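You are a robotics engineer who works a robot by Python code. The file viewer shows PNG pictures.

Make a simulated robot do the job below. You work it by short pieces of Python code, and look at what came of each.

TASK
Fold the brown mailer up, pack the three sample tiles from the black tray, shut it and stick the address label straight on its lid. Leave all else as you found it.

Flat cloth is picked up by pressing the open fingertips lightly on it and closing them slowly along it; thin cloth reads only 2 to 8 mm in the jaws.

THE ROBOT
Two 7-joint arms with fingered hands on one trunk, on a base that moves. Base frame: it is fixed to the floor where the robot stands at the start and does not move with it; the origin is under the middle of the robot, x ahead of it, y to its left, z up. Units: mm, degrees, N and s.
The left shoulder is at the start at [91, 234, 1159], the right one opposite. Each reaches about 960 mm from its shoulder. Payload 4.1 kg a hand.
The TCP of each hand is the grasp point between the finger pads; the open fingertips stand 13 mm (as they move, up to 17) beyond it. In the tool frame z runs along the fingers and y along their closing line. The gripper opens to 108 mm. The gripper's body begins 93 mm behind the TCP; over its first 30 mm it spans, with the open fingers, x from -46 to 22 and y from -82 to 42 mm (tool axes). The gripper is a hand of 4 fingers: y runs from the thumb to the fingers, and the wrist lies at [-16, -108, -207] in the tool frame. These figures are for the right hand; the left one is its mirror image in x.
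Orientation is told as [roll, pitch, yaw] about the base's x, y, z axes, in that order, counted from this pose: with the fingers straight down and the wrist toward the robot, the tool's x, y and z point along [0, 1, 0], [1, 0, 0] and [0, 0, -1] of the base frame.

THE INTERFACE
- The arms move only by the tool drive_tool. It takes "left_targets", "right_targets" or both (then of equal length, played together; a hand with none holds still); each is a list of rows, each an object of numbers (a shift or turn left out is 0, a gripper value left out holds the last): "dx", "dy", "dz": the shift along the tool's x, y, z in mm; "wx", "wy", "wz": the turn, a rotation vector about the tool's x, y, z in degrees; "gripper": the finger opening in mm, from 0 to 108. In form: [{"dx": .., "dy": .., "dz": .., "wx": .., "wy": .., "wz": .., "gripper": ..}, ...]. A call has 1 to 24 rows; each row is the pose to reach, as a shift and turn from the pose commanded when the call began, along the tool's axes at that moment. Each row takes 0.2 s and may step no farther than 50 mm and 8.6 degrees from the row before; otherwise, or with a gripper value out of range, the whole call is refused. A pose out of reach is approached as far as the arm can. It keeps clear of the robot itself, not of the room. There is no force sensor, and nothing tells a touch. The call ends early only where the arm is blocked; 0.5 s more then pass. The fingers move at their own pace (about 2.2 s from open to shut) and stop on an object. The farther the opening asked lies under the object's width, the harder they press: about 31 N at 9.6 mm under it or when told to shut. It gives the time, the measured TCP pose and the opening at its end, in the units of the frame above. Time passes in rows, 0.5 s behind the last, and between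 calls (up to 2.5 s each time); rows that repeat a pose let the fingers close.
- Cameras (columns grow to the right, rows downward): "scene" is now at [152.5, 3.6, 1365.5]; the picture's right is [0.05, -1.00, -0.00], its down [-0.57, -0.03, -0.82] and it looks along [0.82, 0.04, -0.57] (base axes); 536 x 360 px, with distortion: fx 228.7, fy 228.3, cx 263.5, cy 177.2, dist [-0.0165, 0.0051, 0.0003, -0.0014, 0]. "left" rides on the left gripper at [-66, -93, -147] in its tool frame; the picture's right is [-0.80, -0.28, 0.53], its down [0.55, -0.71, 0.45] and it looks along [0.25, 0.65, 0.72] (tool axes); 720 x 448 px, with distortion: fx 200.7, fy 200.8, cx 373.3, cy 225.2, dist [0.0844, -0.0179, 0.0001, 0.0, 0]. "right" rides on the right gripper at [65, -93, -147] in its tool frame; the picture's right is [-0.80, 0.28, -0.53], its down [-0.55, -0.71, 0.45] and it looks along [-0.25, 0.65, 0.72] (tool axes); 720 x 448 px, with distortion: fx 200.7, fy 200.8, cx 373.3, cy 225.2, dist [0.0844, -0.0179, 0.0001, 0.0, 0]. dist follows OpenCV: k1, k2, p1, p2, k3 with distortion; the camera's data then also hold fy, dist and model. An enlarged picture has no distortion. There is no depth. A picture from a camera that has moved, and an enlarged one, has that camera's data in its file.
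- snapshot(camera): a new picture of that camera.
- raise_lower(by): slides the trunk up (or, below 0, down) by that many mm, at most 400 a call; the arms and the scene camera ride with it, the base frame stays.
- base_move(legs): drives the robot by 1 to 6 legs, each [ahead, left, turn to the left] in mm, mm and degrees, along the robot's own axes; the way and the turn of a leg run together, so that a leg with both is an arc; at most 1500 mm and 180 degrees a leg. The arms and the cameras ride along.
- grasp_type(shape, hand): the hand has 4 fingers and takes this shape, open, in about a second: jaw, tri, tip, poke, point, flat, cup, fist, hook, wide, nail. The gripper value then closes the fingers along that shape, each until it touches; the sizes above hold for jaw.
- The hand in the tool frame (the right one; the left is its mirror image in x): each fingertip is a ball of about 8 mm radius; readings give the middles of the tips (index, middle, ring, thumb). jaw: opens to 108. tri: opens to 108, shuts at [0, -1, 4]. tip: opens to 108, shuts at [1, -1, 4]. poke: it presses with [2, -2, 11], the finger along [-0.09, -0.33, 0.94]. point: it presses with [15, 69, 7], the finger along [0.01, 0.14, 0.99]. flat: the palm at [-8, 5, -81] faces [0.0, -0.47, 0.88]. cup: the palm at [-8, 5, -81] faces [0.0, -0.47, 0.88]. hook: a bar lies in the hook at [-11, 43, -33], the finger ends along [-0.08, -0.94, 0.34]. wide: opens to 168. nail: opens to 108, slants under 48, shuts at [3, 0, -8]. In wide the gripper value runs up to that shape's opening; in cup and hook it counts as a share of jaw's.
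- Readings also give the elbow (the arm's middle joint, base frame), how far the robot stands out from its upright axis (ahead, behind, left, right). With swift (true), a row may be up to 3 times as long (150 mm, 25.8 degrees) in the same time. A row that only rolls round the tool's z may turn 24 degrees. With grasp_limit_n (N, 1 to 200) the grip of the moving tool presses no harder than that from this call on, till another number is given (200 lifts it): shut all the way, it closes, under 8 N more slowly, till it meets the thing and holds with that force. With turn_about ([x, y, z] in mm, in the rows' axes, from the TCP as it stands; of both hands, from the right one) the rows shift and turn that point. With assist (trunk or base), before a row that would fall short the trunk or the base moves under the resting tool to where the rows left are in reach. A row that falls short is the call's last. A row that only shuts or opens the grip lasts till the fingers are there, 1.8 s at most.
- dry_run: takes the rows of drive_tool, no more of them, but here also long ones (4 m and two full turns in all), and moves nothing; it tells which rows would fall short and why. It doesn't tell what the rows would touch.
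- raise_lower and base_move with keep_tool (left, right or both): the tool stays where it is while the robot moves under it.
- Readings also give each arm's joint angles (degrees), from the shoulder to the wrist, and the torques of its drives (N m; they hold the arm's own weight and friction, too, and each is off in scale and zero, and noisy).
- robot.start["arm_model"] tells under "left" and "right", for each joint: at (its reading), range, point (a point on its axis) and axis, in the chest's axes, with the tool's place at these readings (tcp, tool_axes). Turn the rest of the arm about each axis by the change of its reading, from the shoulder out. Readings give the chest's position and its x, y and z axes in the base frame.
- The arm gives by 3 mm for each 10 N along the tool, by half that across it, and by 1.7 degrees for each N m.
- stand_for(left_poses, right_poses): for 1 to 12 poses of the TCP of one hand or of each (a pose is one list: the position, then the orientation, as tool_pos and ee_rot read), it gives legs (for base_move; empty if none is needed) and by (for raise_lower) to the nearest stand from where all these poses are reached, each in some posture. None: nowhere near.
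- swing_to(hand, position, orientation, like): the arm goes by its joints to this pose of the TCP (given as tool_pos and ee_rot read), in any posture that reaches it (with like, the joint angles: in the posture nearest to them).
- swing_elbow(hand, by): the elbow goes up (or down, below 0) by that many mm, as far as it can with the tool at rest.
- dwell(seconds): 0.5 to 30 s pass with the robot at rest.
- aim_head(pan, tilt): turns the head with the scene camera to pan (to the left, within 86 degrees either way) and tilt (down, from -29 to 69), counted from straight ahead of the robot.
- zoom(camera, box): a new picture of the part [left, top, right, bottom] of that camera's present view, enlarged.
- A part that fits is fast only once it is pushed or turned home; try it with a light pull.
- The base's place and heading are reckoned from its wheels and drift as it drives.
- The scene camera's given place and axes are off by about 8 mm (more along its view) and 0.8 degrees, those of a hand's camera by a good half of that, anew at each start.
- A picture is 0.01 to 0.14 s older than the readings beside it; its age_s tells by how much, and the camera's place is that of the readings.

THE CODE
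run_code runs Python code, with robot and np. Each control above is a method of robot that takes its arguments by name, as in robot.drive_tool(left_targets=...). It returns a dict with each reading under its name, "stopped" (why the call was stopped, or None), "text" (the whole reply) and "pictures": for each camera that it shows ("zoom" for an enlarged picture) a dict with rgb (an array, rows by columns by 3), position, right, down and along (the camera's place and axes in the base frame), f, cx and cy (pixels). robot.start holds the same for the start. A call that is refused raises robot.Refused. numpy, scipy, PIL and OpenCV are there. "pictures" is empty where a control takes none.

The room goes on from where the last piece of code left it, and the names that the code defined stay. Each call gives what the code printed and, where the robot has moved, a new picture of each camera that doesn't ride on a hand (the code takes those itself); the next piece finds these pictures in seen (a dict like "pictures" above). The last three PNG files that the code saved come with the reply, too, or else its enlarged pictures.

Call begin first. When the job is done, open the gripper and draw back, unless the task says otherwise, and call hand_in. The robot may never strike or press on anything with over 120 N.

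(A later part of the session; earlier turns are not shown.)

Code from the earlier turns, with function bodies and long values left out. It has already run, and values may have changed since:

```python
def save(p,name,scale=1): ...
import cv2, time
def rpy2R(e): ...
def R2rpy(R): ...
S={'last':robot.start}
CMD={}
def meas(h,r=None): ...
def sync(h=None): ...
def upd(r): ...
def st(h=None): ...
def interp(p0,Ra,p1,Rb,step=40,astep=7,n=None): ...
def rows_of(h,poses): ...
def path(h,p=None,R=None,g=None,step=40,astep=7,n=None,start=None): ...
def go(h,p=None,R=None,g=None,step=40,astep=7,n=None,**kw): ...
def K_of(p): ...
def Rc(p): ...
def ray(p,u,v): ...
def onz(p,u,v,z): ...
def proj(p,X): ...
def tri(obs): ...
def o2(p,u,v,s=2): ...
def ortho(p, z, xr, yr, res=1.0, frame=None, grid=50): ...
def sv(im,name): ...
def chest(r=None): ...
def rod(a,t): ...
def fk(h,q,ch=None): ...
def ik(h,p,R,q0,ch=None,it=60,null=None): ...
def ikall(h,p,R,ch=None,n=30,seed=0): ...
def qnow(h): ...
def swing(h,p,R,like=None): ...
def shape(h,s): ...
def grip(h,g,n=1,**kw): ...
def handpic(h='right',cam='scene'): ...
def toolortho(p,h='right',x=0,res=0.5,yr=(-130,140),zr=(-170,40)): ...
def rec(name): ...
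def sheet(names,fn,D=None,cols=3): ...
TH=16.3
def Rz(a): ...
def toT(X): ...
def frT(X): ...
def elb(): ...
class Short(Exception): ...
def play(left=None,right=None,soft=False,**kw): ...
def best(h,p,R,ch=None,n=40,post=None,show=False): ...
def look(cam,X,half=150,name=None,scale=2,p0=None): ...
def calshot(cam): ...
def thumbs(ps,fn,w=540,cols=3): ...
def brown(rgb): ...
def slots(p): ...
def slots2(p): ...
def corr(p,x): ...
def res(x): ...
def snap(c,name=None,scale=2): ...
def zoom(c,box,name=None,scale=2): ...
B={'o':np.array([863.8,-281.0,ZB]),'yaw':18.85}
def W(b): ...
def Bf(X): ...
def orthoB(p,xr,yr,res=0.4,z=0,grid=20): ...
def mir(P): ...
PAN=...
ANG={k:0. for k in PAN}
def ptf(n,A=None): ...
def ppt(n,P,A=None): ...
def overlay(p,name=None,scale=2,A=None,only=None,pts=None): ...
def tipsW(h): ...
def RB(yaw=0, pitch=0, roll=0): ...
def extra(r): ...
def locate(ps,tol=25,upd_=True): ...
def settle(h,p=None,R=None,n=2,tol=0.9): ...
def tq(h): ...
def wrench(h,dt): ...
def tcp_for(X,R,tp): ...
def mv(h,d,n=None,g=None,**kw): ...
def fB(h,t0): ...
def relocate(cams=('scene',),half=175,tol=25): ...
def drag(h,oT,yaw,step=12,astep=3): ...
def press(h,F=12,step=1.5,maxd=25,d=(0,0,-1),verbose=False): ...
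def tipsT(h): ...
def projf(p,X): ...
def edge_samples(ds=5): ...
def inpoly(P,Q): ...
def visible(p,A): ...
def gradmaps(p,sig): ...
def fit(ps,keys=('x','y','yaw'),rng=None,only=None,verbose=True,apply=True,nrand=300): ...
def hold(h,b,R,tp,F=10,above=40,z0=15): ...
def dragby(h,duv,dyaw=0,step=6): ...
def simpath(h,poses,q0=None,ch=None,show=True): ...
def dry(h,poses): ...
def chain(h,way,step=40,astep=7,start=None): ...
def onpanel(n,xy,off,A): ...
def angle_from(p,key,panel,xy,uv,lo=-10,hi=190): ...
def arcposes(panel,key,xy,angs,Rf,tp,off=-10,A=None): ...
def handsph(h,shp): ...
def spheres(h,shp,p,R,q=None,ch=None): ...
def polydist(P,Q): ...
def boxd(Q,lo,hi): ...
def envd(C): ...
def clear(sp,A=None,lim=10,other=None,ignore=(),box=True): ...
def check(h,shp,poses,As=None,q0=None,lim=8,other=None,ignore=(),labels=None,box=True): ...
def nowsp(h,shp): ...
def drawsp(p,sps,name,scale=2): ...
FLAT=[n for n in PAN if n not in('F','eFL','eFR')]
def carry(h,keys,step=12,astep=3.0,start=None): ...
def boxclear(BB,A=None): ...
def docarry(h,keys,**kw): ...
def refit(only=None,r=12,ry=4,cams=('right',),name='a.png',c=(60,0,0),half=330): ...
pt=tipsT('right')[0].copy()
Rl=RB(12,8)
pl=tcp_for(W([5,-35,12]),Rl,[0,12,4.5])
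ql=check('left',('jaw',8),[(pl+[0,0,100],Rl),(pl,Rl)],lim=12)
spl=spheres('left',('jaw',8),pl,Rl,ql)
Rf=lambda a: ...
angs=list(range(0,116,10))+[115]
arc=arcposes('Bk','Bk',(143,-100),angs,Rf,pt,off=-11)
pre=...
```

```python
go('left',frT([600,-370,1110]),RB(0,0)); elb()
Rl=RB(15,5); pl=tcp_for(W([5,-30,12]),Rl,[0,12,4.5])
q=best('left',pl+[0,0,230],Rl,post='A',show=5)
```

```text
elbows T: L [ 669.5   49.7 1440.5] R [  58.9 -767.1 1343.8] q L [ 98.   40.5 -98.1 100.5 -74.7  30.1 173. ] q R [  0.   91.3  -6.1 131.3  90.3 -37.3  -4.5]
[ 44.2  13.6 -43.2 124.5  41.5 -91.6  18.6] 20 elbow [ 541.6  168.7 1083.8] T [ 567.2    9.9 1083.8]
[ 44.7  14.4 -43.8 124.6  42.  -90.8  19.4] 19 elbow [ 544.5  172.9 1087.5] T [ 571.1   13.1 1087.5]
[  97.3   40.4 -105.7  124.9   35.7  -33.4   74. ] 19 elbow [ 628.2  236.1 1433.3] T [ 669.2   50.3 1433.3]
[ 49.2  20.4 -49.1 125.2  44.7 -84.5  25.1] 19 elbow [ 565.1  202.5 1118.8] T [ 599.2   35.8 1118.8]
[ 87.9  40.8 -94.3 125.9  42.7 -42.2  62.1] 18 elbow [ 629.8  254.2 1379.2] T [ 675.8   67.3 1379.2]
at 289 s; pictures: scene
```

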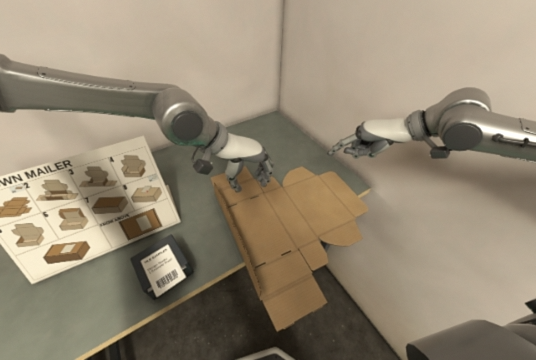

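```python
swing('left',pl+[0,0,230],Rl,[62,30,-65,126,47,-68,40]); elb()
grip('left',8,grasp_limit_n=200)
hold('left',[5,-30],Rl,[0,12,4.5],F=16,above=100); elb(); print(clear(nowsp('left',('jaw',8))))
play(right=chain('right',pre[:1])); elb(); settle('right'); play(right=chain('right',pre[1:2],step=30)); settle('right'); elb()
play(right=chain('right',[(tcp_for(W([143,-140,-20]),Rf(0),pt),Rf(0))],step=25)); settle('right')
print(Bf(tipsW('right'))[0],clear(nowsp('right','point'),lim=15))
overlay(snap('right'),'a.png',2)
```

```text
elbows T: L [ 652.1   71.7 1210.5] R [  58.9 -767.1 1343.8] q L [ 62.   32.2 -64.4 127.   47.4 -68.6  39. ] q R [  0.   91.3  -6.2 131.3  90.4 -37.1  -4.6]
press left [ -7.4 -32.2  17. ] cmd [ -6.9 -33.2  11.4] f [  5.9   4.2 -18.2] tips z [13.8 12.6 18.1 12.6]
elbows T: L [ 574.2   89.4 1086.6] R [  58.9 -769.  1343.9] q L [ 42.5  26.1 -75.9 106.7  27.8 -49.6  28.6] q R [  0.3  91.2  -6.4 131.1  90.4 -37.3  -4.7]
table:thTip=6 table:idxTip=7 table:midTip=7 base:thTip=4 base:idxTip=5 base:midTip=6 F:th=9
elbows T: L [ 574.9   86.7 1090.5] R [-134.3 -545.4 1105.9] q L [ 42.7  25.9 -75.9 106.4  28.1 -49.4  28.5] q R [-39.   42.4 -34.2 109.3  31.9  60.  -18.2]
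elbows T: L [ 573.8   87.7 1088.4] R [ -54.5 -523.5 1030.5] q L [ 42.7  25.9 -75.9 106.3  28.1 -49.4  28.5] q R [-25.   32.9 -43.   76.1  30.3  76.1 -12.3]
[ 142.1 -138.5  -23.2] Bk:idxTip=15 eBR:idxTip=10 eBR:idx=10
at 309 s; pictures: scene, a.png
```

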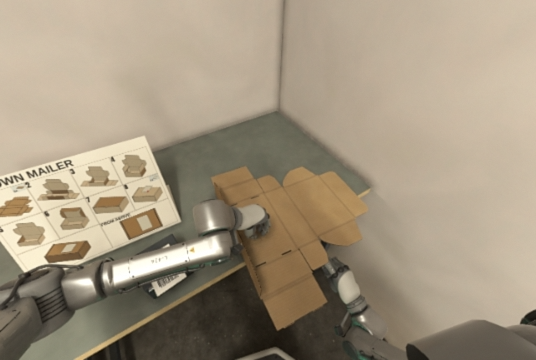

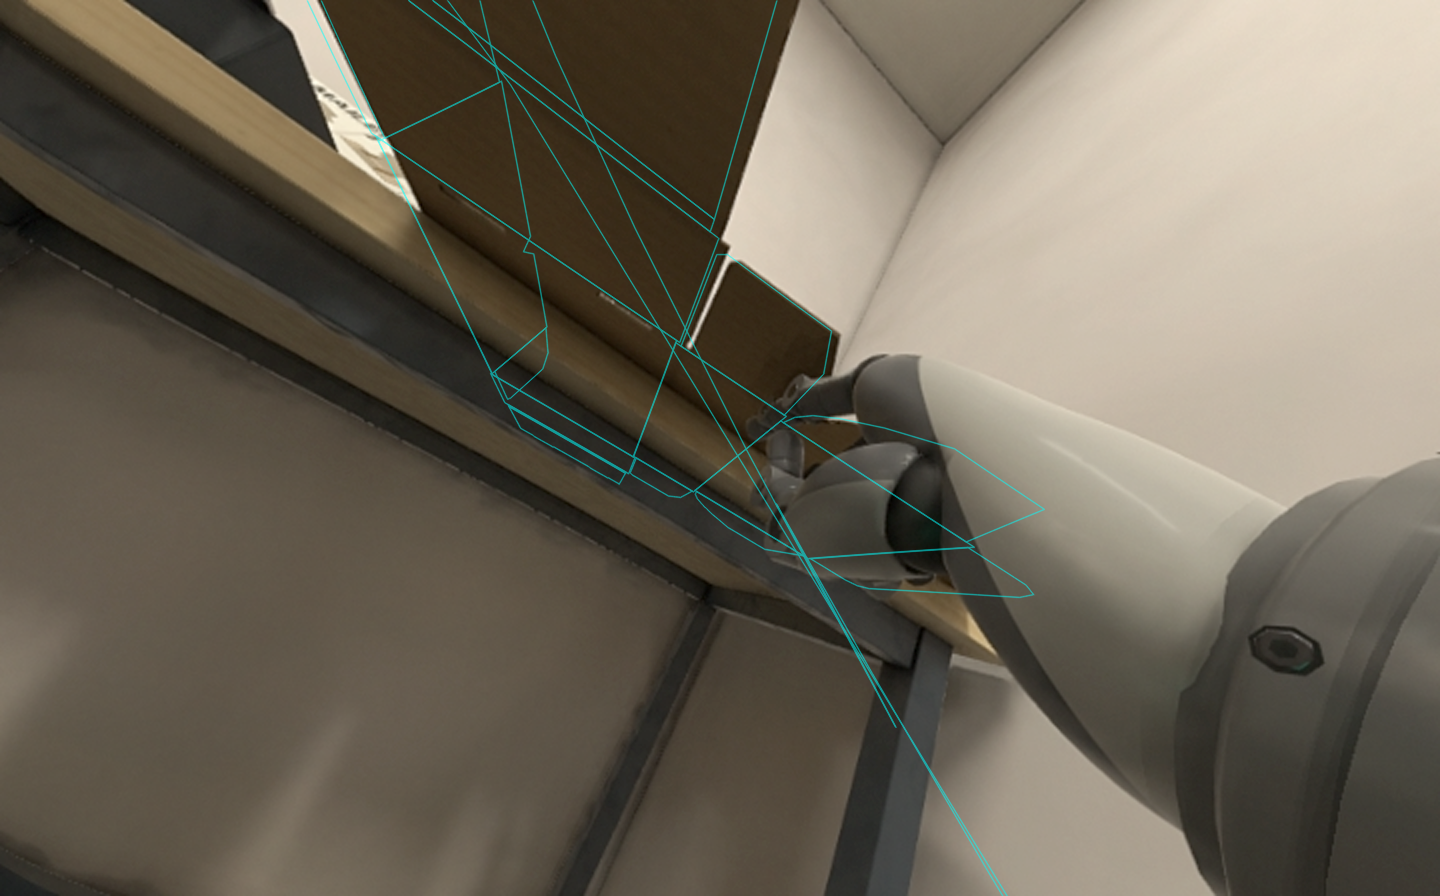

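```python
play(right=chain('right',pre[2:],step=20)); play(right=chain('right',arc[:7],step=7,astep=4)); elb()
print(Bf(tipsW('right'))[0],fB('left',S['t0left']))
ANG['Bk']=58
p=look('scene',W([100,0,80]),330); overlay(p,'a.png',2.3); overlay(snap('left'),'b.png',1.7)
```

```text
elbows T: L [ 577.    89.5 1090.2] R [ -24.2 -607.1 1065.4] q L [ 43.   26.1 -75.8 106.9  28.3 -49.9  28.7] q R [-18.3  45.3 -38.3 103.1  35.6  34.8 -10.4]
[ 121.4 -103.    40.5] [  4.3   3.6 -22.2]
at 313 s; pictures: scene, a.png, b.png
```

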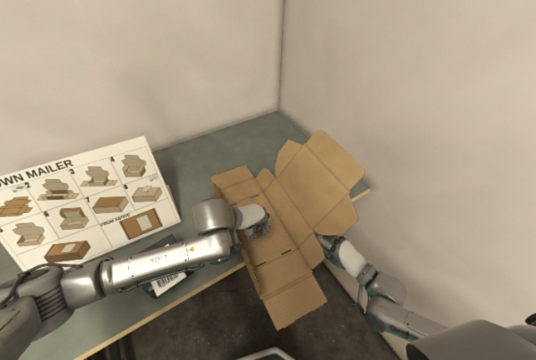

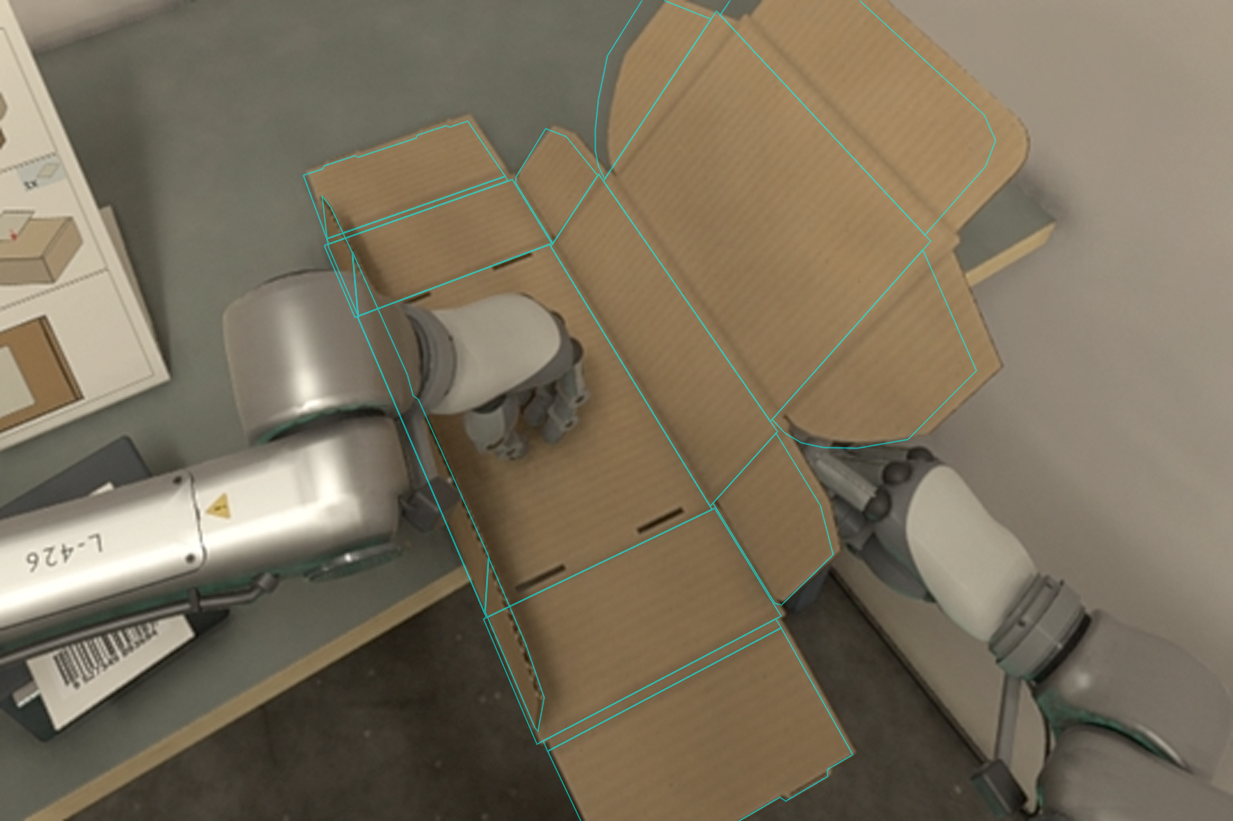

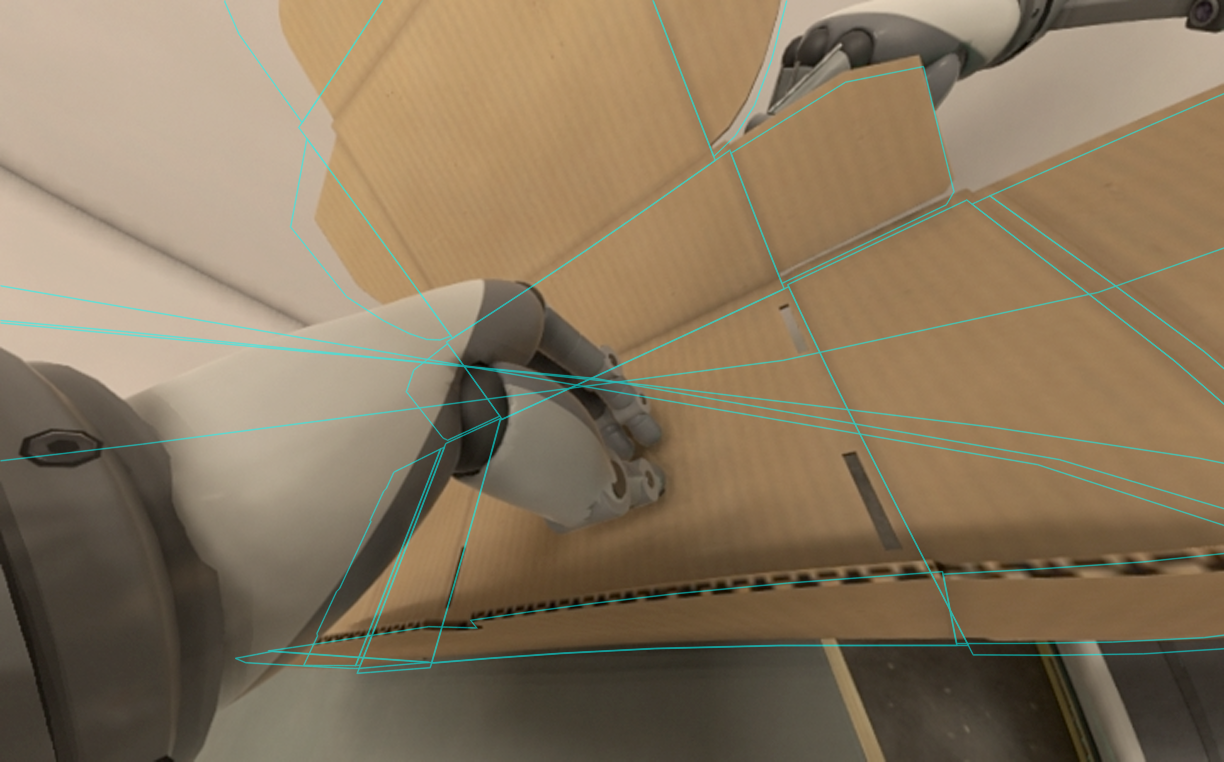

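```python
def overlay(p,name=None,scale=2,A=None,only=None,pts=None):
    im=cv2.resize(p['rgb'],None,fx=scale,fy=scale,interpolation=cv2.INTER_CUBIC)
    im=np.clip(255*(im/255.)**0.8,0,255).astype(np.uint8); ov=im.copy()
    for n in (only if only is not None else PAN):
        P=ppt(n,PAN[n][3],A); P=np.vstack([P,P[:1]]); P=np.vstack([np.linspace(a,b,8) for a,b in zip(P[:-1],P[1:])])
        X=W(P); C=(X-p['position'])@Rc(p); ok=(C[:,2]>10)&(np.hypot(C[:,0],C[:,1])<2.3*C[:,2])
        uv=((projf(p,X)[0]+.5)*scale-.5)*16
        for i in range(len(X)-1):
            if ok[i] and ok[i+1]: cv2.line(ov,tuple(int(a) for a in uv[i]),tuple(int(a) for a in uv[i+1]),(0,255,255),1,cv2.LINE_AA,4)
    for X in (pts if pts is not None else []):
        uv=(proj(p,X)[0]+.5)*scale-.5; cv2.circle(ov,tuple(int(a) for a in uv),4,(255,0,0),1,cv2.LINE_AA)
    im=cv2.addWeighted(im,.5,ov,.5,0)
    if name: sv(im,name)
    return im
play(right=chain('right',arc[7:],step=7,astep=4)); elb()
print(Bf(tipsW('right'))[0],fB('left',S['t0left']))
ANG['Bk']=108
p=look('scene',W([50,0,100]),300); overlay(p,'a.png',2.3)
play(right=chain('right',arc[-2:3:-1],step=12,astep=6)); ANG['Bk']=60
p=look('scene',W([80,0,100]),330); fit([p],('x','y','yaw'),{'x':8,'y':8,'yaw':3},only=['base','soL','soR','siL','siR']); fit([p],('Bk','lid'),{'Bk':12,'lid':6},only=['Bk','eBL','eBR','lid','wL','wR','tuck']); overlay(p,'b.png',2.3)
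```

```text
elbows T: L [ 575.5   89.6 1085.7] R [  55.1 -736.9 1184.1] q L [ 42.7  26.  -75.8 106.8  28.  -49.7  28.7] q R [  1.2  70.4 -54.9 119.9  34.2   7.    5.3]
[  67.5 -100.1   62.8] [  4.1   3.  -17.2]
fit {'x': 708.1, 'y': -201.1, 'yaw': -79.8} score 223 of 638 T [ 623.2 -391.7  859.2]
fit {'Bk': 70.4, 'lid': -3.2} score 205 of 670 T [ 623.2 -391.7  859.2]
at 320 s; pictures: scene, a.png, b.png
```

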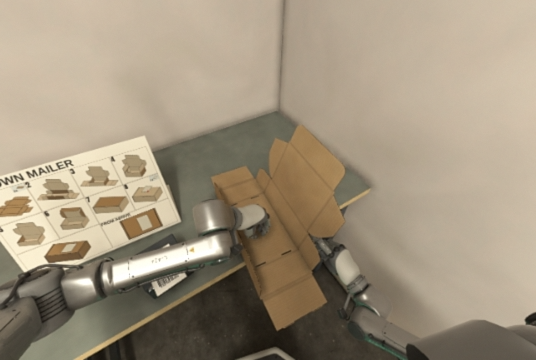

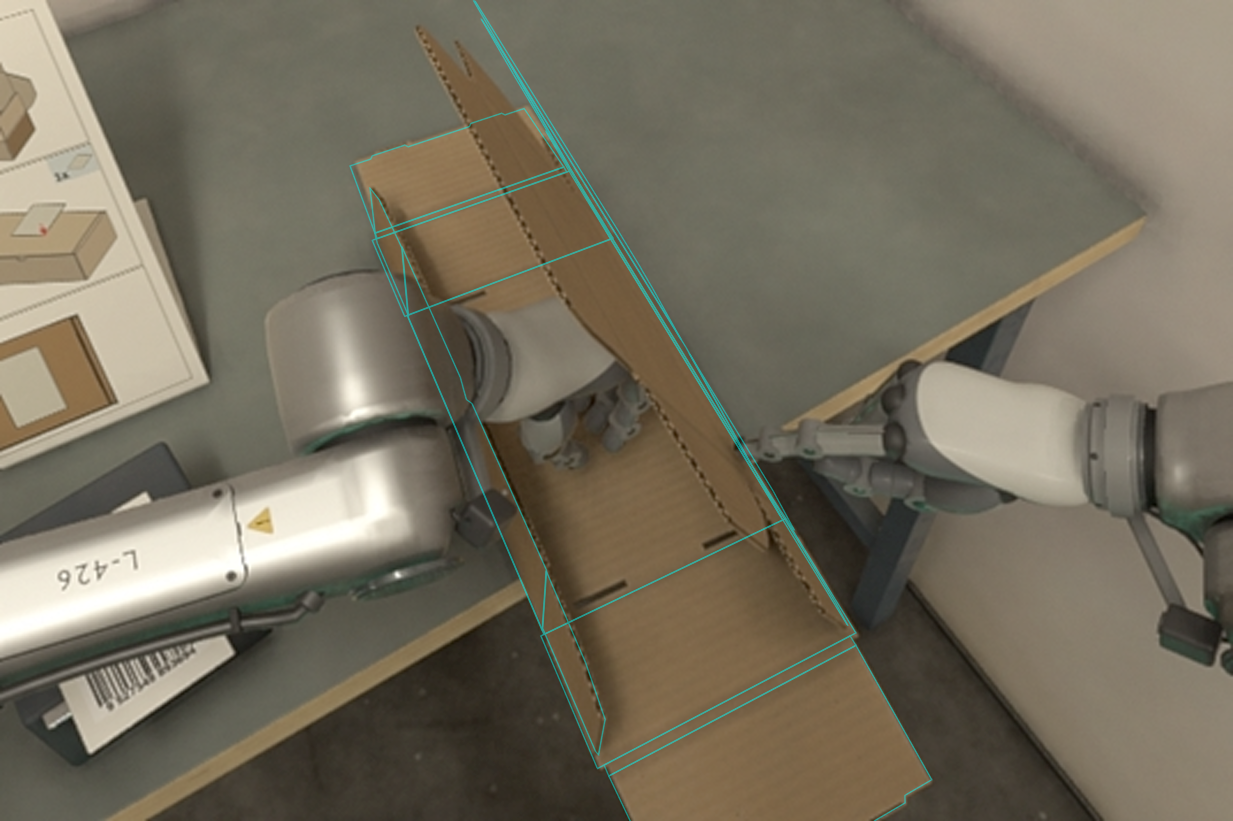

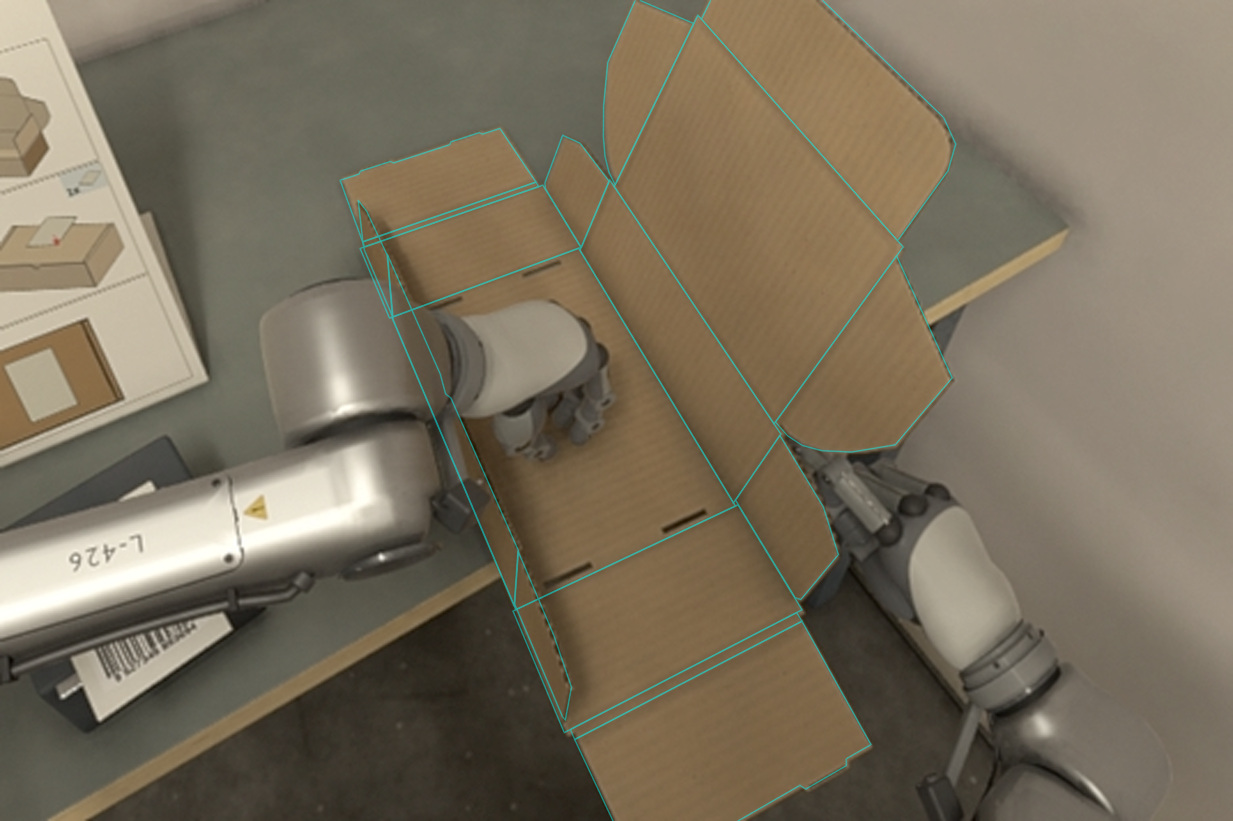

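```python
go('left',CMD['left'][0]+[0,0,12],step=6); go('left',CMD['left'][0]+Rz(B['yaw'])@[-8,0,95],step=25); mv('left',[-90,0,10]); shape('left','flat'); tl=tipsT('left'); print(tl)
ps=refit(only=['base','soL','soR','siL','siR','lid','wL','wR','Bk'],r=8,ry=3,name=None)
Rl=RB(30,-10); bs=(tl[0]+tl[1])/2; pl=tcp_for(W([-94,-5,13]),Rl,bs)
ql=check('left','flat',[(pl+Rz(B['yaw'])@[-10,0,90],Rl),(pl,Rl)],lim=12); spl=spheres('left','flat',pl,Rl,ql)
for a in (130,140,145): print(a,clear(spl,{'Bk':a,'lid':4},ignore=('table','F'),lim=20))
Rf=lambda a: RB(np.interp(a,[60,140],[135,150]),np.interp(a,[60,140],[42,5]))
angs=[55]+list(range(70,141,10))
arc=arcposes('Bk','Bk',(144,-8),angs,Rf,pt,off=-10.5)
pre=[(tcp_for(W([135,-100,48]),RB(120,50),pt),RB(120,50))]
check('right','point',pre+arc,[{}]*2+[{'Bk':a} for a in angs[1:]],other=spl,lim=8,labels=['p']+angs)
```

```text
[[-11.7  99.8 -21.6]
 [ 11.  109.1 -14.4]
 [ 34.7  99.3 -18. ]
 [-13.7  51.4 -28.5]]
fit {'x': 707.7, 'y': -201.0, 'yaw': -79.5} score 634 of 2178 T [ 622.9 -391.6  859.2]
0 j4:8 
1 j4:19 table:midTip=6 table:ringTip=8 table:idxTip=12 disp:th=25 base:midTip=8 F:idxTip=0 F:midTip=2 F:idx=8
130 disp:th=25 disp:palm=31 base:midTip=8 base:idxTip=12
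140 disp:th=25 disp:palm=31 base:midTip=8 base:idxTip=12
145 disp:th=25 disp:palm=31 base:midTip=8 base:idxTip=12 tuck:flange=7 tuck:palm=10
p j4:42 
55 j4:55 
70 j4:50 Bk:idxTip=0 Bk:idx=5 lid:idx=7
80 j4:46 Bk:idxTip=0 Bk:idx=6 lid:idx=8
90 j4:44 Bk:idxTip=0 Bk:idx=7
100 j4:41 Bk:idxTip=0
110 j4:40 Bk:idxTip=-0
120 j4:39 Bk:idxTip=-0
130 j4:38 Bk:idxTip=-0
140 j3:30 Bk:idxTip=-0
at 324 s; pictures: scene, 575_zoom.png
```

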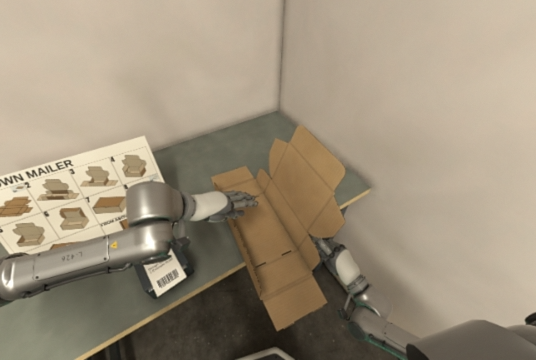

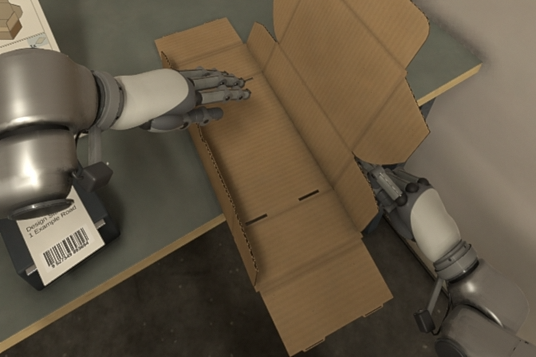

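```python
go('left',pl+Rz(B['yaw'])@[-10,0,100],Rl); go('left',pl+Rz(B['yaw'])@[-10,0,15],Rl,step=25); settle('left'); go('left',pl,Rl,step=8); print(Bf(tipsW('left'))); elb()
play(right=chain('right',pre+arc[:1],step=20)); settle('right'); elb()
play(right=chain('right',arc[1:6],step=7,astep=4)); print(Bf(tipsW('right'))[0])
ANG['Bk']=110
p=look('scene',W([20,0,100]),300); overlay(p,'a.png',2.3); overlay(snap('left'),'b.png',1.7)
```

```text
[[ -87.1  -13.2   17.5]
 [ -91.2   14.    11.5]
 [-111.5   30.1   18.9]
 [-128.2  -38.7   31. ]]
elbows T: L [ 558.3  211.1 1115.2] R [  -9.4 -558.1 1026.7] q L [ 36.3  43.8 -75.7 125.   26.8 -66.   41. ] q R [-17.5  35.5 -37.6  91.8  34.   49.1 -13.1]
elbows T: L [ 557.3  210.8 1114.8] R [ 143.2 -725.1 1149.9] q L [ 36.2  43.8 -75.7 125.2  26.5 -66.1  41.1] q R [ 16.6  62.2 -65.8  89.2  23.1  35.2  23.1]
[ 73.9 -10.3  58.3]
at 336 s; pictures: scene, a.png, b.png
```

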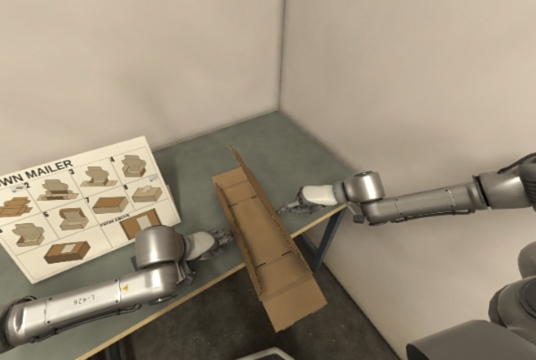

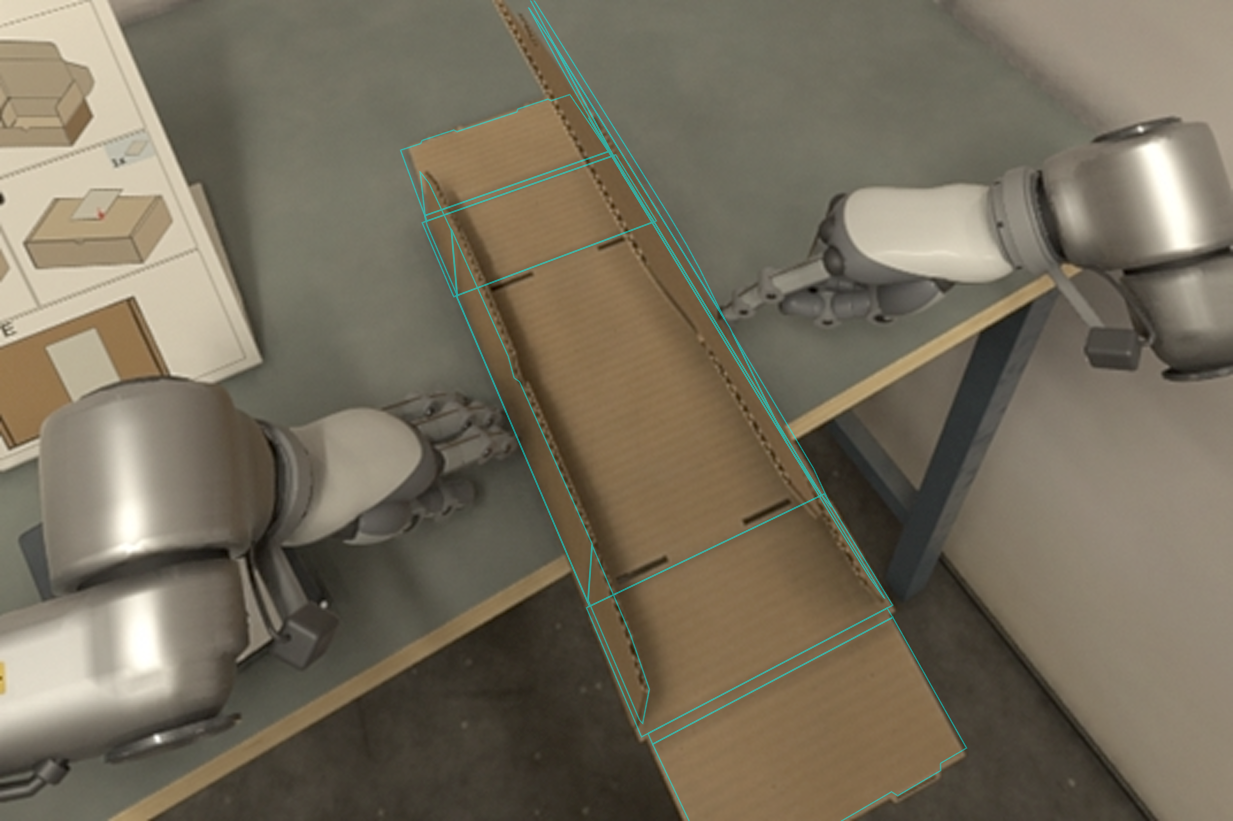

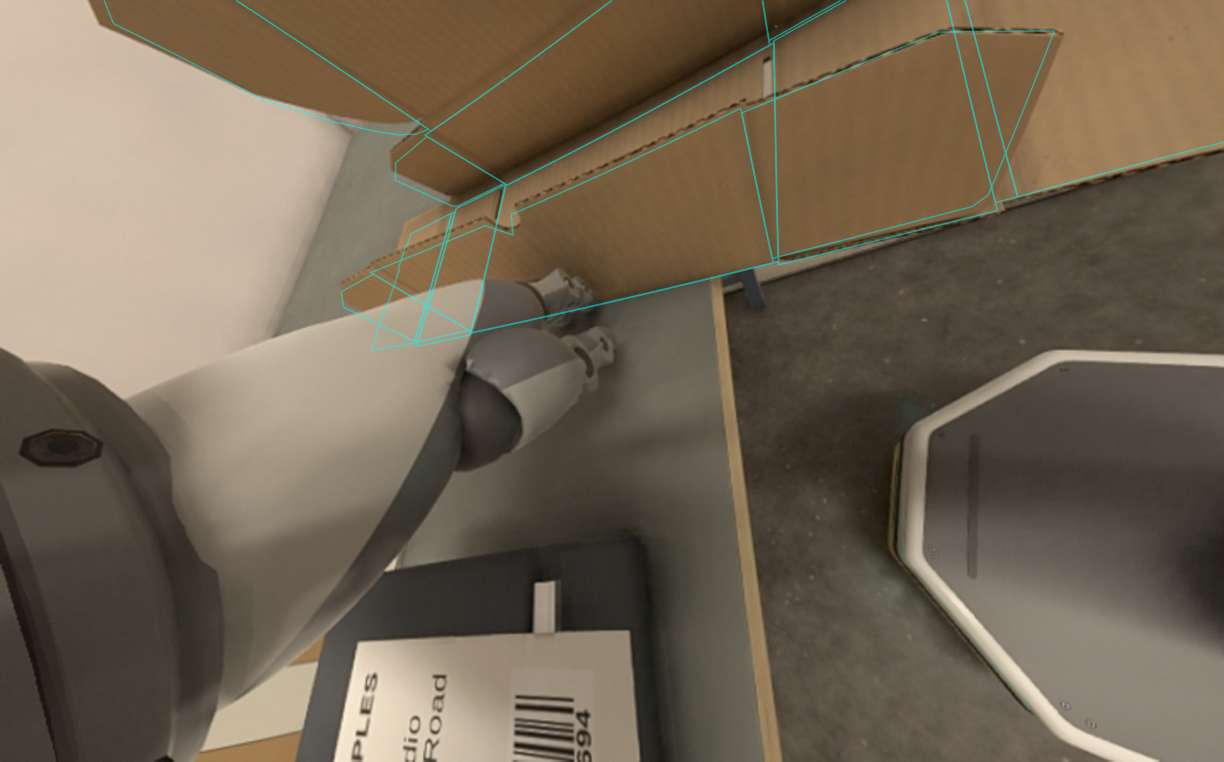

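```python
a2=arcposes('Bk','Bk',(144,-8),[120,130,137],Rf,pt,off=-10.5)
play(right=chain('right',a2,step=7,astep=4)); print(Bf(tipsW('right'))[0])
ANG['Bk']=137; ANG['lid']=3
p=look('scene',W([0,0,100]),300); fit([p],('Bk','lid'),{'Bk':6,'lid':4},only=['Bk','eBL','eBR','lid','wL','wR','tuck']); overlay(p,'a.png',2)
play(right=chain('right',arc[-2:0:-1],step=12,astep=6)); ANG['Bk']=88; ANG['lid']=0
ps=[look('scene',W([60,0,100]),330),snap('left'),snap('right')]; fit(ps,('x','y','yaw'),{'x':8,'y':8,'yaw':3},only=['base','soL','soR','siL','siR']); fit(ps,('Bk','lid'),{'Bk':8,'lid':4},only=['Bk','eBL','eBR','lid','wL','wR','tuck']); overlay(ps[0],'b.png',2.3)
```

```text
[49.7 -8.7 47.6]
fit {'Bk': 133.3, 'lid': 2.8} score 190 of 670 T [ 622.9 -391.6  859.2]
fit {'x': 712.3, 'y': -209.3, 'yaw': -79.6} score 392 of 1241 T [ 624.9 -400.8  859.2]
fit {'Bk': 89.5, 'lid': 0.1} score 376 of 2010 T [ 624.9 -400.8  859.2]
at 339 s; pictures: scene, a.png, b.png
```

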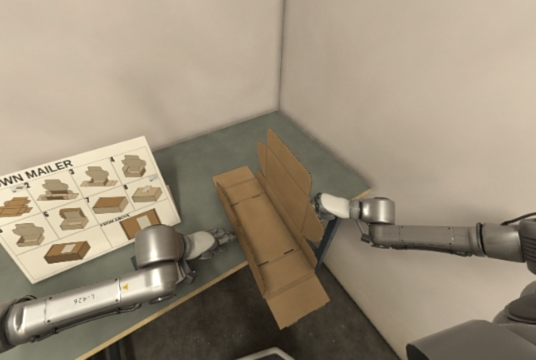

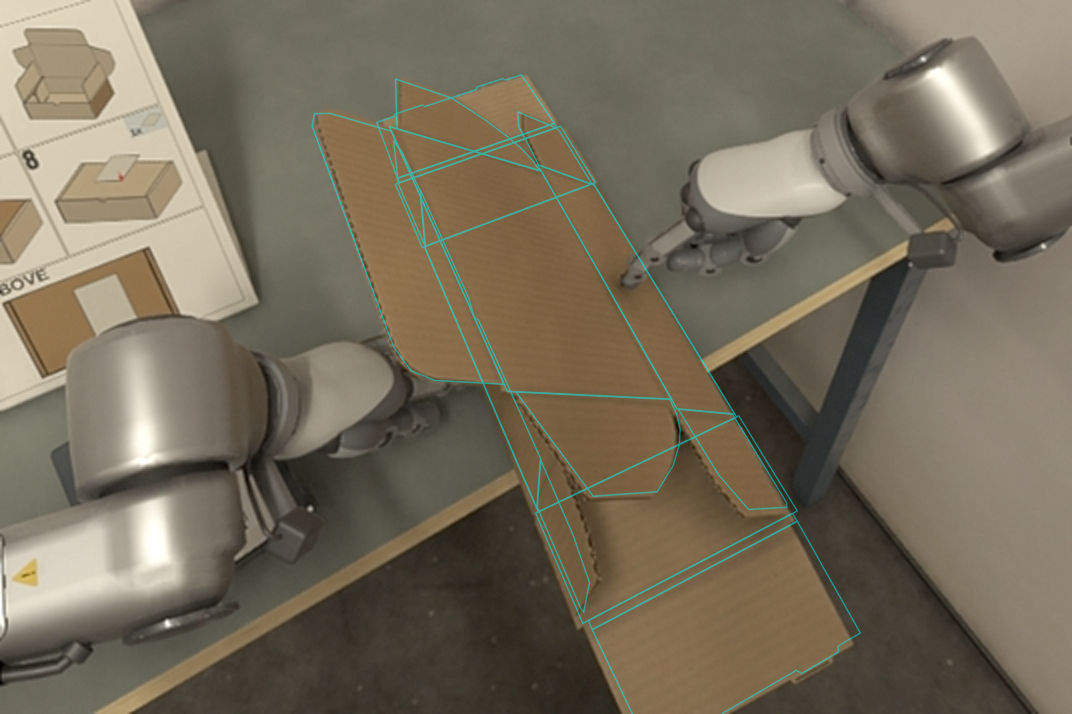

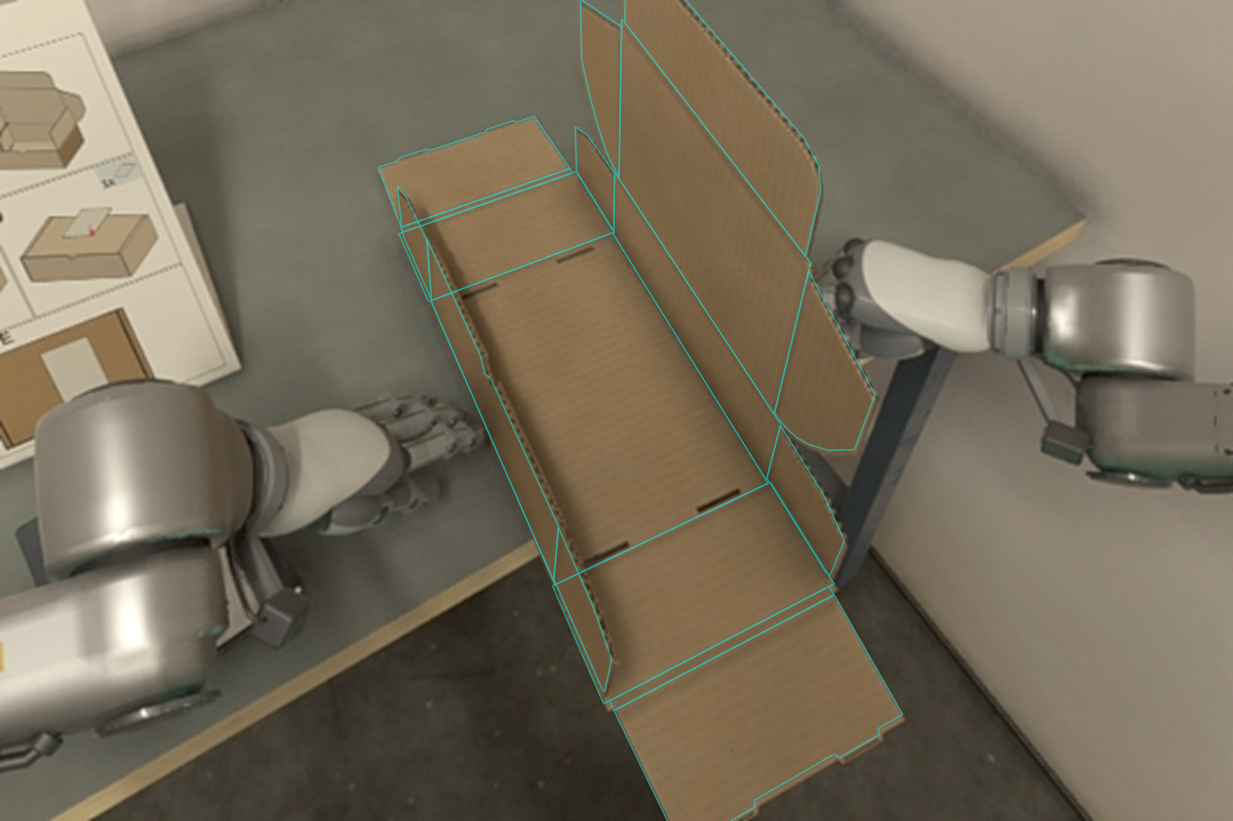

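```python
def paneltfs(A): return {n:ptf(n,A) for n in PAN}
def minclear(h,shp,p,R,TF,other=None,skip=('idxTip',),soft=None,hs=None):
    N,Ah=hs or handsph(h,shp); C=p+Ah[:,:3]@R.T; r=Ah[:,3]; Q=Bf(C); N=np.array(N)
    d=np.full(len(C),1e9); near=np.array([n in skip for n in N])
    for k,v in envd(C).items(): d=np.minimum(d,v-(0 if k=='table' else 12))
    for n,(Rn,t) in TF.items():
        e=polydist(PAN[n][3],(Q-t)@Rn+[0,0,1])-1
        if soft and n in soft: e=np.where(near,1e9,e+np.where(np.linalg.norm(Ah[:,:3]-Ah[near][0,:3],axis=1)<25,7,0))
        d=np.minimum(d,e)
    if other is not None: d=np.minimum(d,(np.linalg.norm(C[:,None]-other[1][None],axis=2)-other[2][None]).min(1)-8)
    return (d-r).min()
def search(h,shp,tp,Xs,As,lo,hi,pref,soft,other=None,knots=2,n=250,cap=10,skip=('idxTip',),seed=0,wp=0.02):
    rg=np.random.default_rng(seed); lo,hi,pref=[np.array(a,float) for a in (lo,hi,pref)]; TF=[paneltfs(A) for A in As]; hs=handsph(h,shp)
    s=np.linspace(0,1,len(Xs)); ks=np.linspace(0,1,knots)
    def Es(x): return np.array([np.interp(s,ks,x[:,j]) for j in range(3)]).T
    def f(x):
        c=np.array([minclear(h,shp,tcp_for(X,RB(*e),tp),RB(*e),T,other,skip,soft,hs) for X,e,T in zip(Xs,Es(x),TF)])
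        return -(min(c.min(),cap)+.3*np.minimum(c,cap).mean())+wp*np.abs(x-pref).sum()/knots+0.01*np.abs(np.diff(x,axis=0)).sum(),c
    x=np.tile(pref,(knots,1)) if pref.ndim==1 else pref.copy(); fb,cb=f(x)
    for i in range(n):
        y=lo+(hi-lo)*rg.uniform(size=(knots,3)) if i<n*.25 else np.clip(x+(hi-lo)*rg.normal(size=(knots,3))*(.15 if i<n*.6 else .06)*(rg.uniform(size=(knots,3))<.5),lo,hi)
        fy,c=f(y)
        if fy<fb: x,fb,cb=y,fy,c
    print('knots',x.round().tolist(),'clear',cb.round())
    return [(tcp_for(X,RB(*e),tp),RB(*e)) for X,e in zip(Xs,Es(x))]
Rl=RB(15,5); pl=tcp_for(W([2,25,13]),Rl,[0,12,4.5]); spl=spheres('left',('jaw',8),pl,Rl)
print(clear(spl))
t=time.time()
angs=[-8,20,45,70,90,110,125,135]
As=[{'eFR':max(a,0)} for a in angs]; Xs=[W(onpanel('eFR',(-135,-178),-10.5,{'eFR':a})) for a in angs]
arcF=search('right','point',pt,Xs,As,[50,-10,-40],[130,60,40],[90,30,0],['eFR'],spl); print(time.time()-t)
As2=[{'eBR':max(a,0),'eFR':83} for a in angs]; Xs=[W(onpanel('eBR',(135,-178),-10.5,{'eBR':a})) for a in angs]
arcB=search('right','point',pt,Xs,As2,[50,-10,-40],[130,60,40],[90,30,0],['eBR'],spl)
q=check('right','point',arcF,As,other=spl,labels=angs); check('right','point',arcB,As2,q0=q,other=spl,labels=angs)
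```

```text
table:thTip=5 table:idxTip=6 table:midTip=7 base:thTip=4 base:idxTip=5 base:midTip=5 F:th=7
knots [[90.0, 30.0, 0.0], [90.0, 30.0, 0.0]] clear [11. 11. 14. 16. 17. 16. 15. 13.]
11.037514209747314
knots [[84.0, 32.0, 11.0], [82.0, 32.0, -2.0]] clear [11. 10. 14. 16. 17. 17. 16. 11.]
-8 j1:9 eFR:idx=8 eFR:idxTip=8
20 j1:11 eFR:idxTip=0 eFR:idx=4
45 j1:14 eFR:idxTip=-0 eFR:idx=7
70 j4:16 eFR:idxTip=-0
90 j4:16 eFR:idxTip=-0
110 j4:17 eFR:idxTip=0
125 j4:18 eFR:idxTip=0 eFR:idx=8
135 j2:19 eFR:idxTip=0 eFR:idx=6
-8 j4:14 eBR:idx=7
20 j4:14 eBR:idxTip=0 eBR:idx=3
45 j4:14 eBR:idxTip=0 eBR:idx=7
70 j4:15 eBR:idxTip=-0
90 j4:16 eBR:idxTip=-0
110 j2:17 eBR:idxTip=-0
125 j2:16 eBR:idxTip=-0
135 j2:15 eBR:idxTip=-0
at 339 s; pictures: none, as the robot has not moved
```

```python
mv('left',[-12,0,15]); mv('left',[0,0,90]); shape('left','jaw'); grip('left',8)
hold('left',[2,25],Rl,[0,12,4.5],F=14,above=110); elb()
R_=arcF[0][1]
way=[(CMD['right'][0]+Rz(B['yaw'])@[20,-30,10],CMD['right'][1]),(tcp_for(W([135,-250,70]),RB(100,30),pt),RB(100,30)),(tcp_for(W([-105,-245,65]),R_,pt),R_),arcF[0]]
check('right','point',chain('right',way,step=80,astep=20),other=nowsp('left',('jaw',8)),lim=12)
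```

```text
press left [-8.6 22.8 18.5] cmd [-9.9 21.8  9.4] f [  4.3   3.8 -16.6] tips z [15.8 15.9 19.5 14.1]
elbows T: L [ 597.    70.2 1109.4] R [ 147.4 -736.3 1167.2] q L [ 47.4  25.2 -74.5  98.3  36.9 -44.8  22.2] q R [ 18.4  64.9 -66.6  93.9  19.9  29.   26.6]
0 j4:47 
1 j4:33 
2 j4:23 
3 j4:16 
4 j4:11 
5 j4:8 
6 j4:7 
7 j1:3 
8 ERR40 j1:0 
9 j1:8 eFR:idx=8 eFR:idxTip=8
at 353 s; pictures: scene
```

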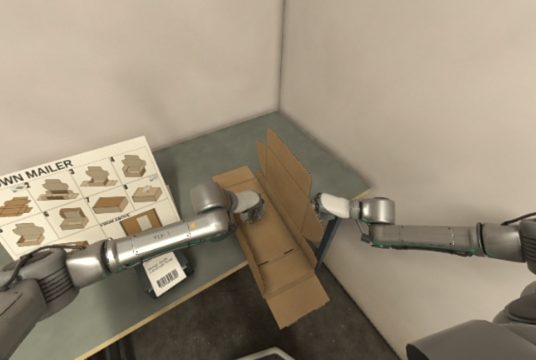

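```python
upd(robot.aim_head(pan=-86,tilt=35)); pb_=snap('scene','a.png',2)
sv(ortho(pb_,858,(-1000,300),(-1000,100),1.5,((0,0),TH),100),'o.png')
upd(robot.aim_head(pan=-15,tilt=50)); overlay(look('scene',W([0,0,40]),200),'b.png',2)
```

```text
at 356 s; pictures: scene, a.png, o.png, b.png
```

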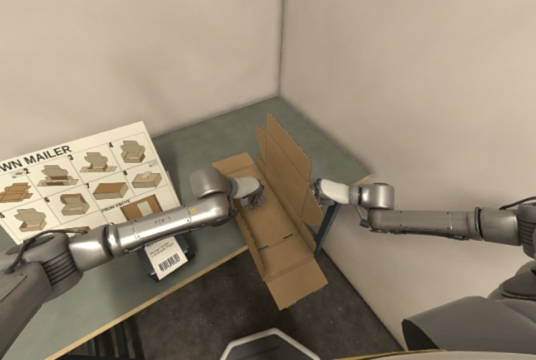

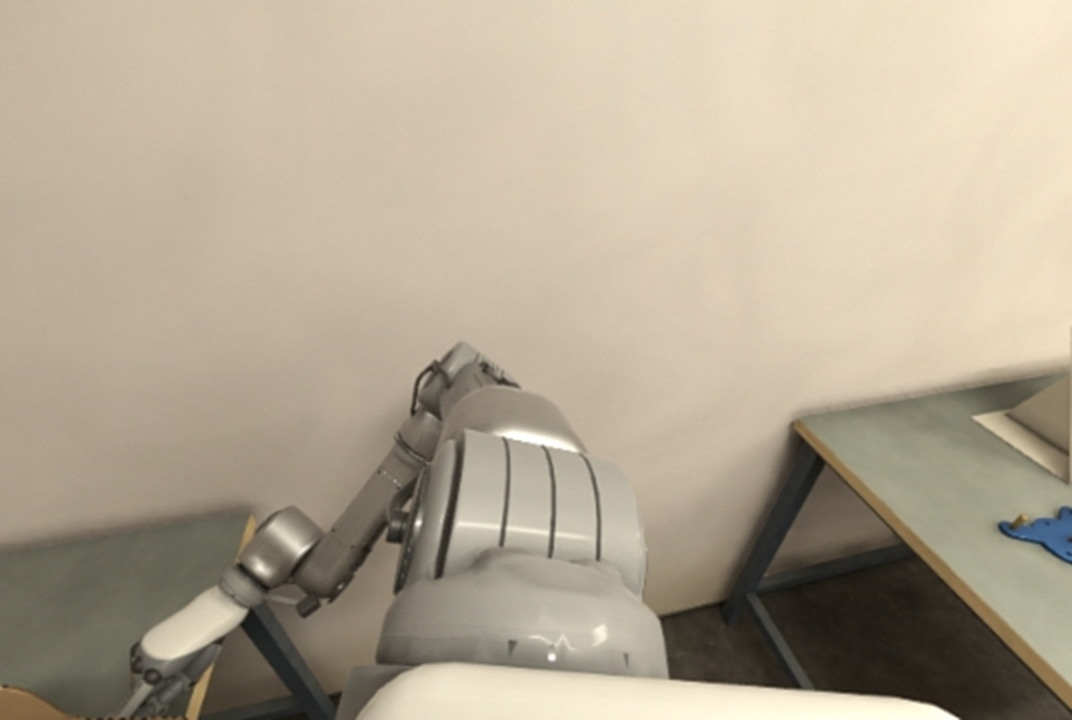

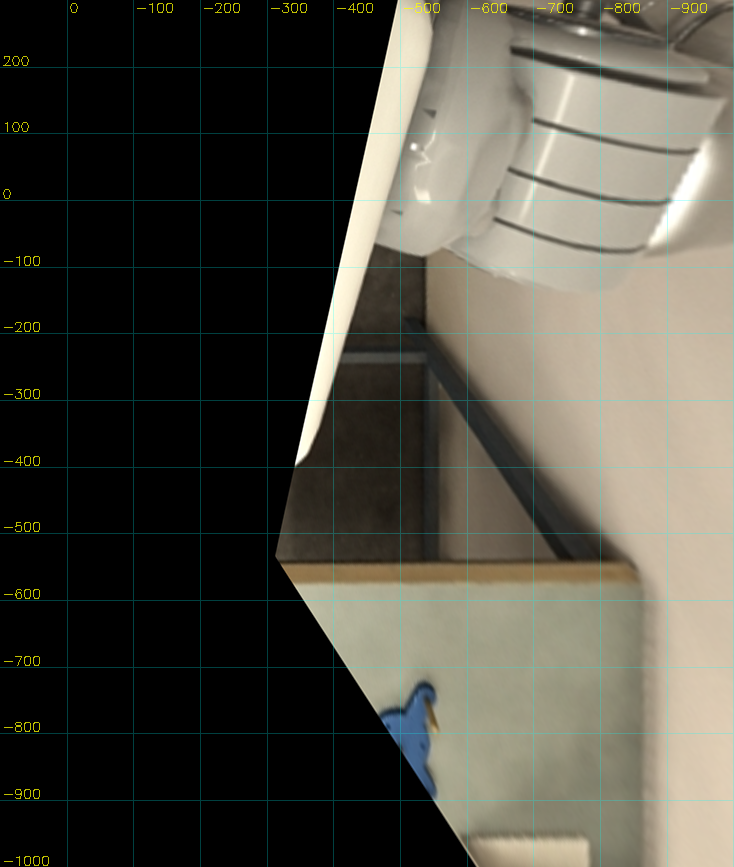

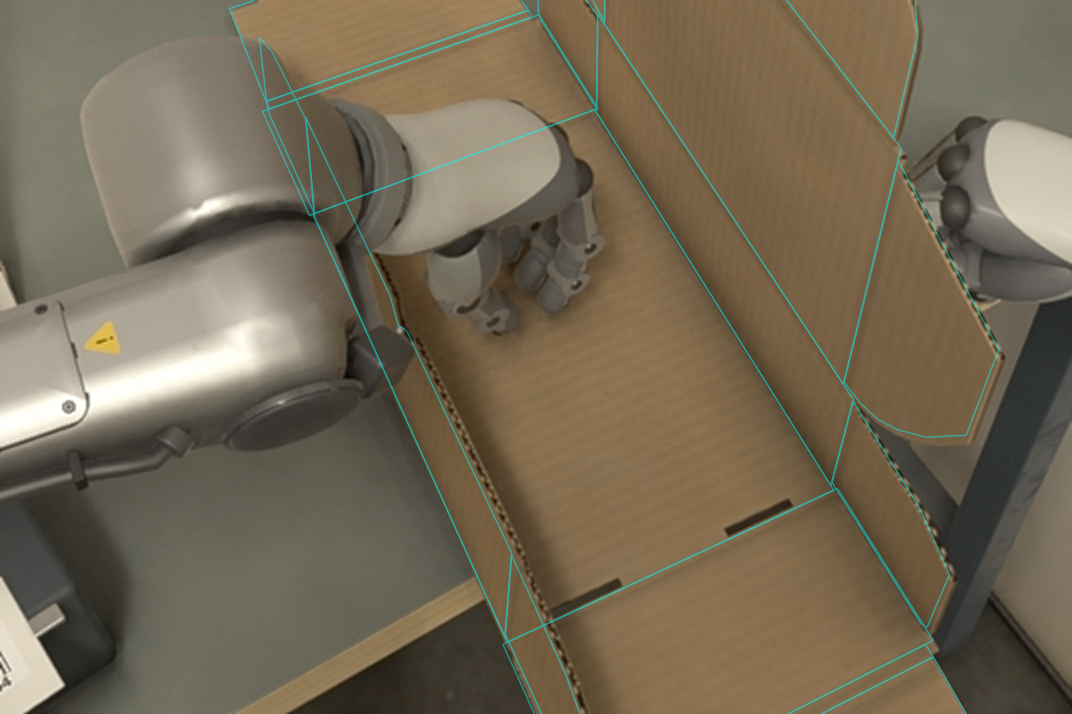

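```python
mv('left',[0,0,40],step=15) 
def basemove(du,dv,dth=0,**kw):
    hd=S['last']['robot x, y, heading'][2]; d=Rz(-hd)@frT([du,dv,0])
    r=upd(robot.base_move(legs=[[float(d[0]),float(d[1]),float(dth)]],**kw)); sync(); print(r['stopped'],extra(r),r['robot x, y, heading'],'T',toT([*r['robot x, y, heading'][:2],0]))
basemove(-150,-15,keep_tool='left'); elb()
upd(robot.aim_head(pan=-10,tilt=45))
CORE=['base','soL','soR','siL','siR','Bk']
ps=refit(only=CORE+['lid','wL','wR'],r=8,ry=3,cams=('left','right'),c=(0,0,60),half=260)
```

```text
None [] [31.8, -157.3, -0.4] T [ -13.6 -159.9    0. ]
elbows T: L [ 490.8   34.6 1189.8] R [  -5.1 -752.3 1167.4] q L [ 60.7  27.8 -74.1  79.2  69.2 -35.8  -2.6] q R [ 18.3  65.  -66.5  94.1  19.9  28.9  26.4]
fit {'x': 709.6, 'y': -209.1, 'yaw': -79.1} score 708 of 2881 T [ 622.4 -399.8  859.2]
at 362 s; pictures: scene, a.png
```

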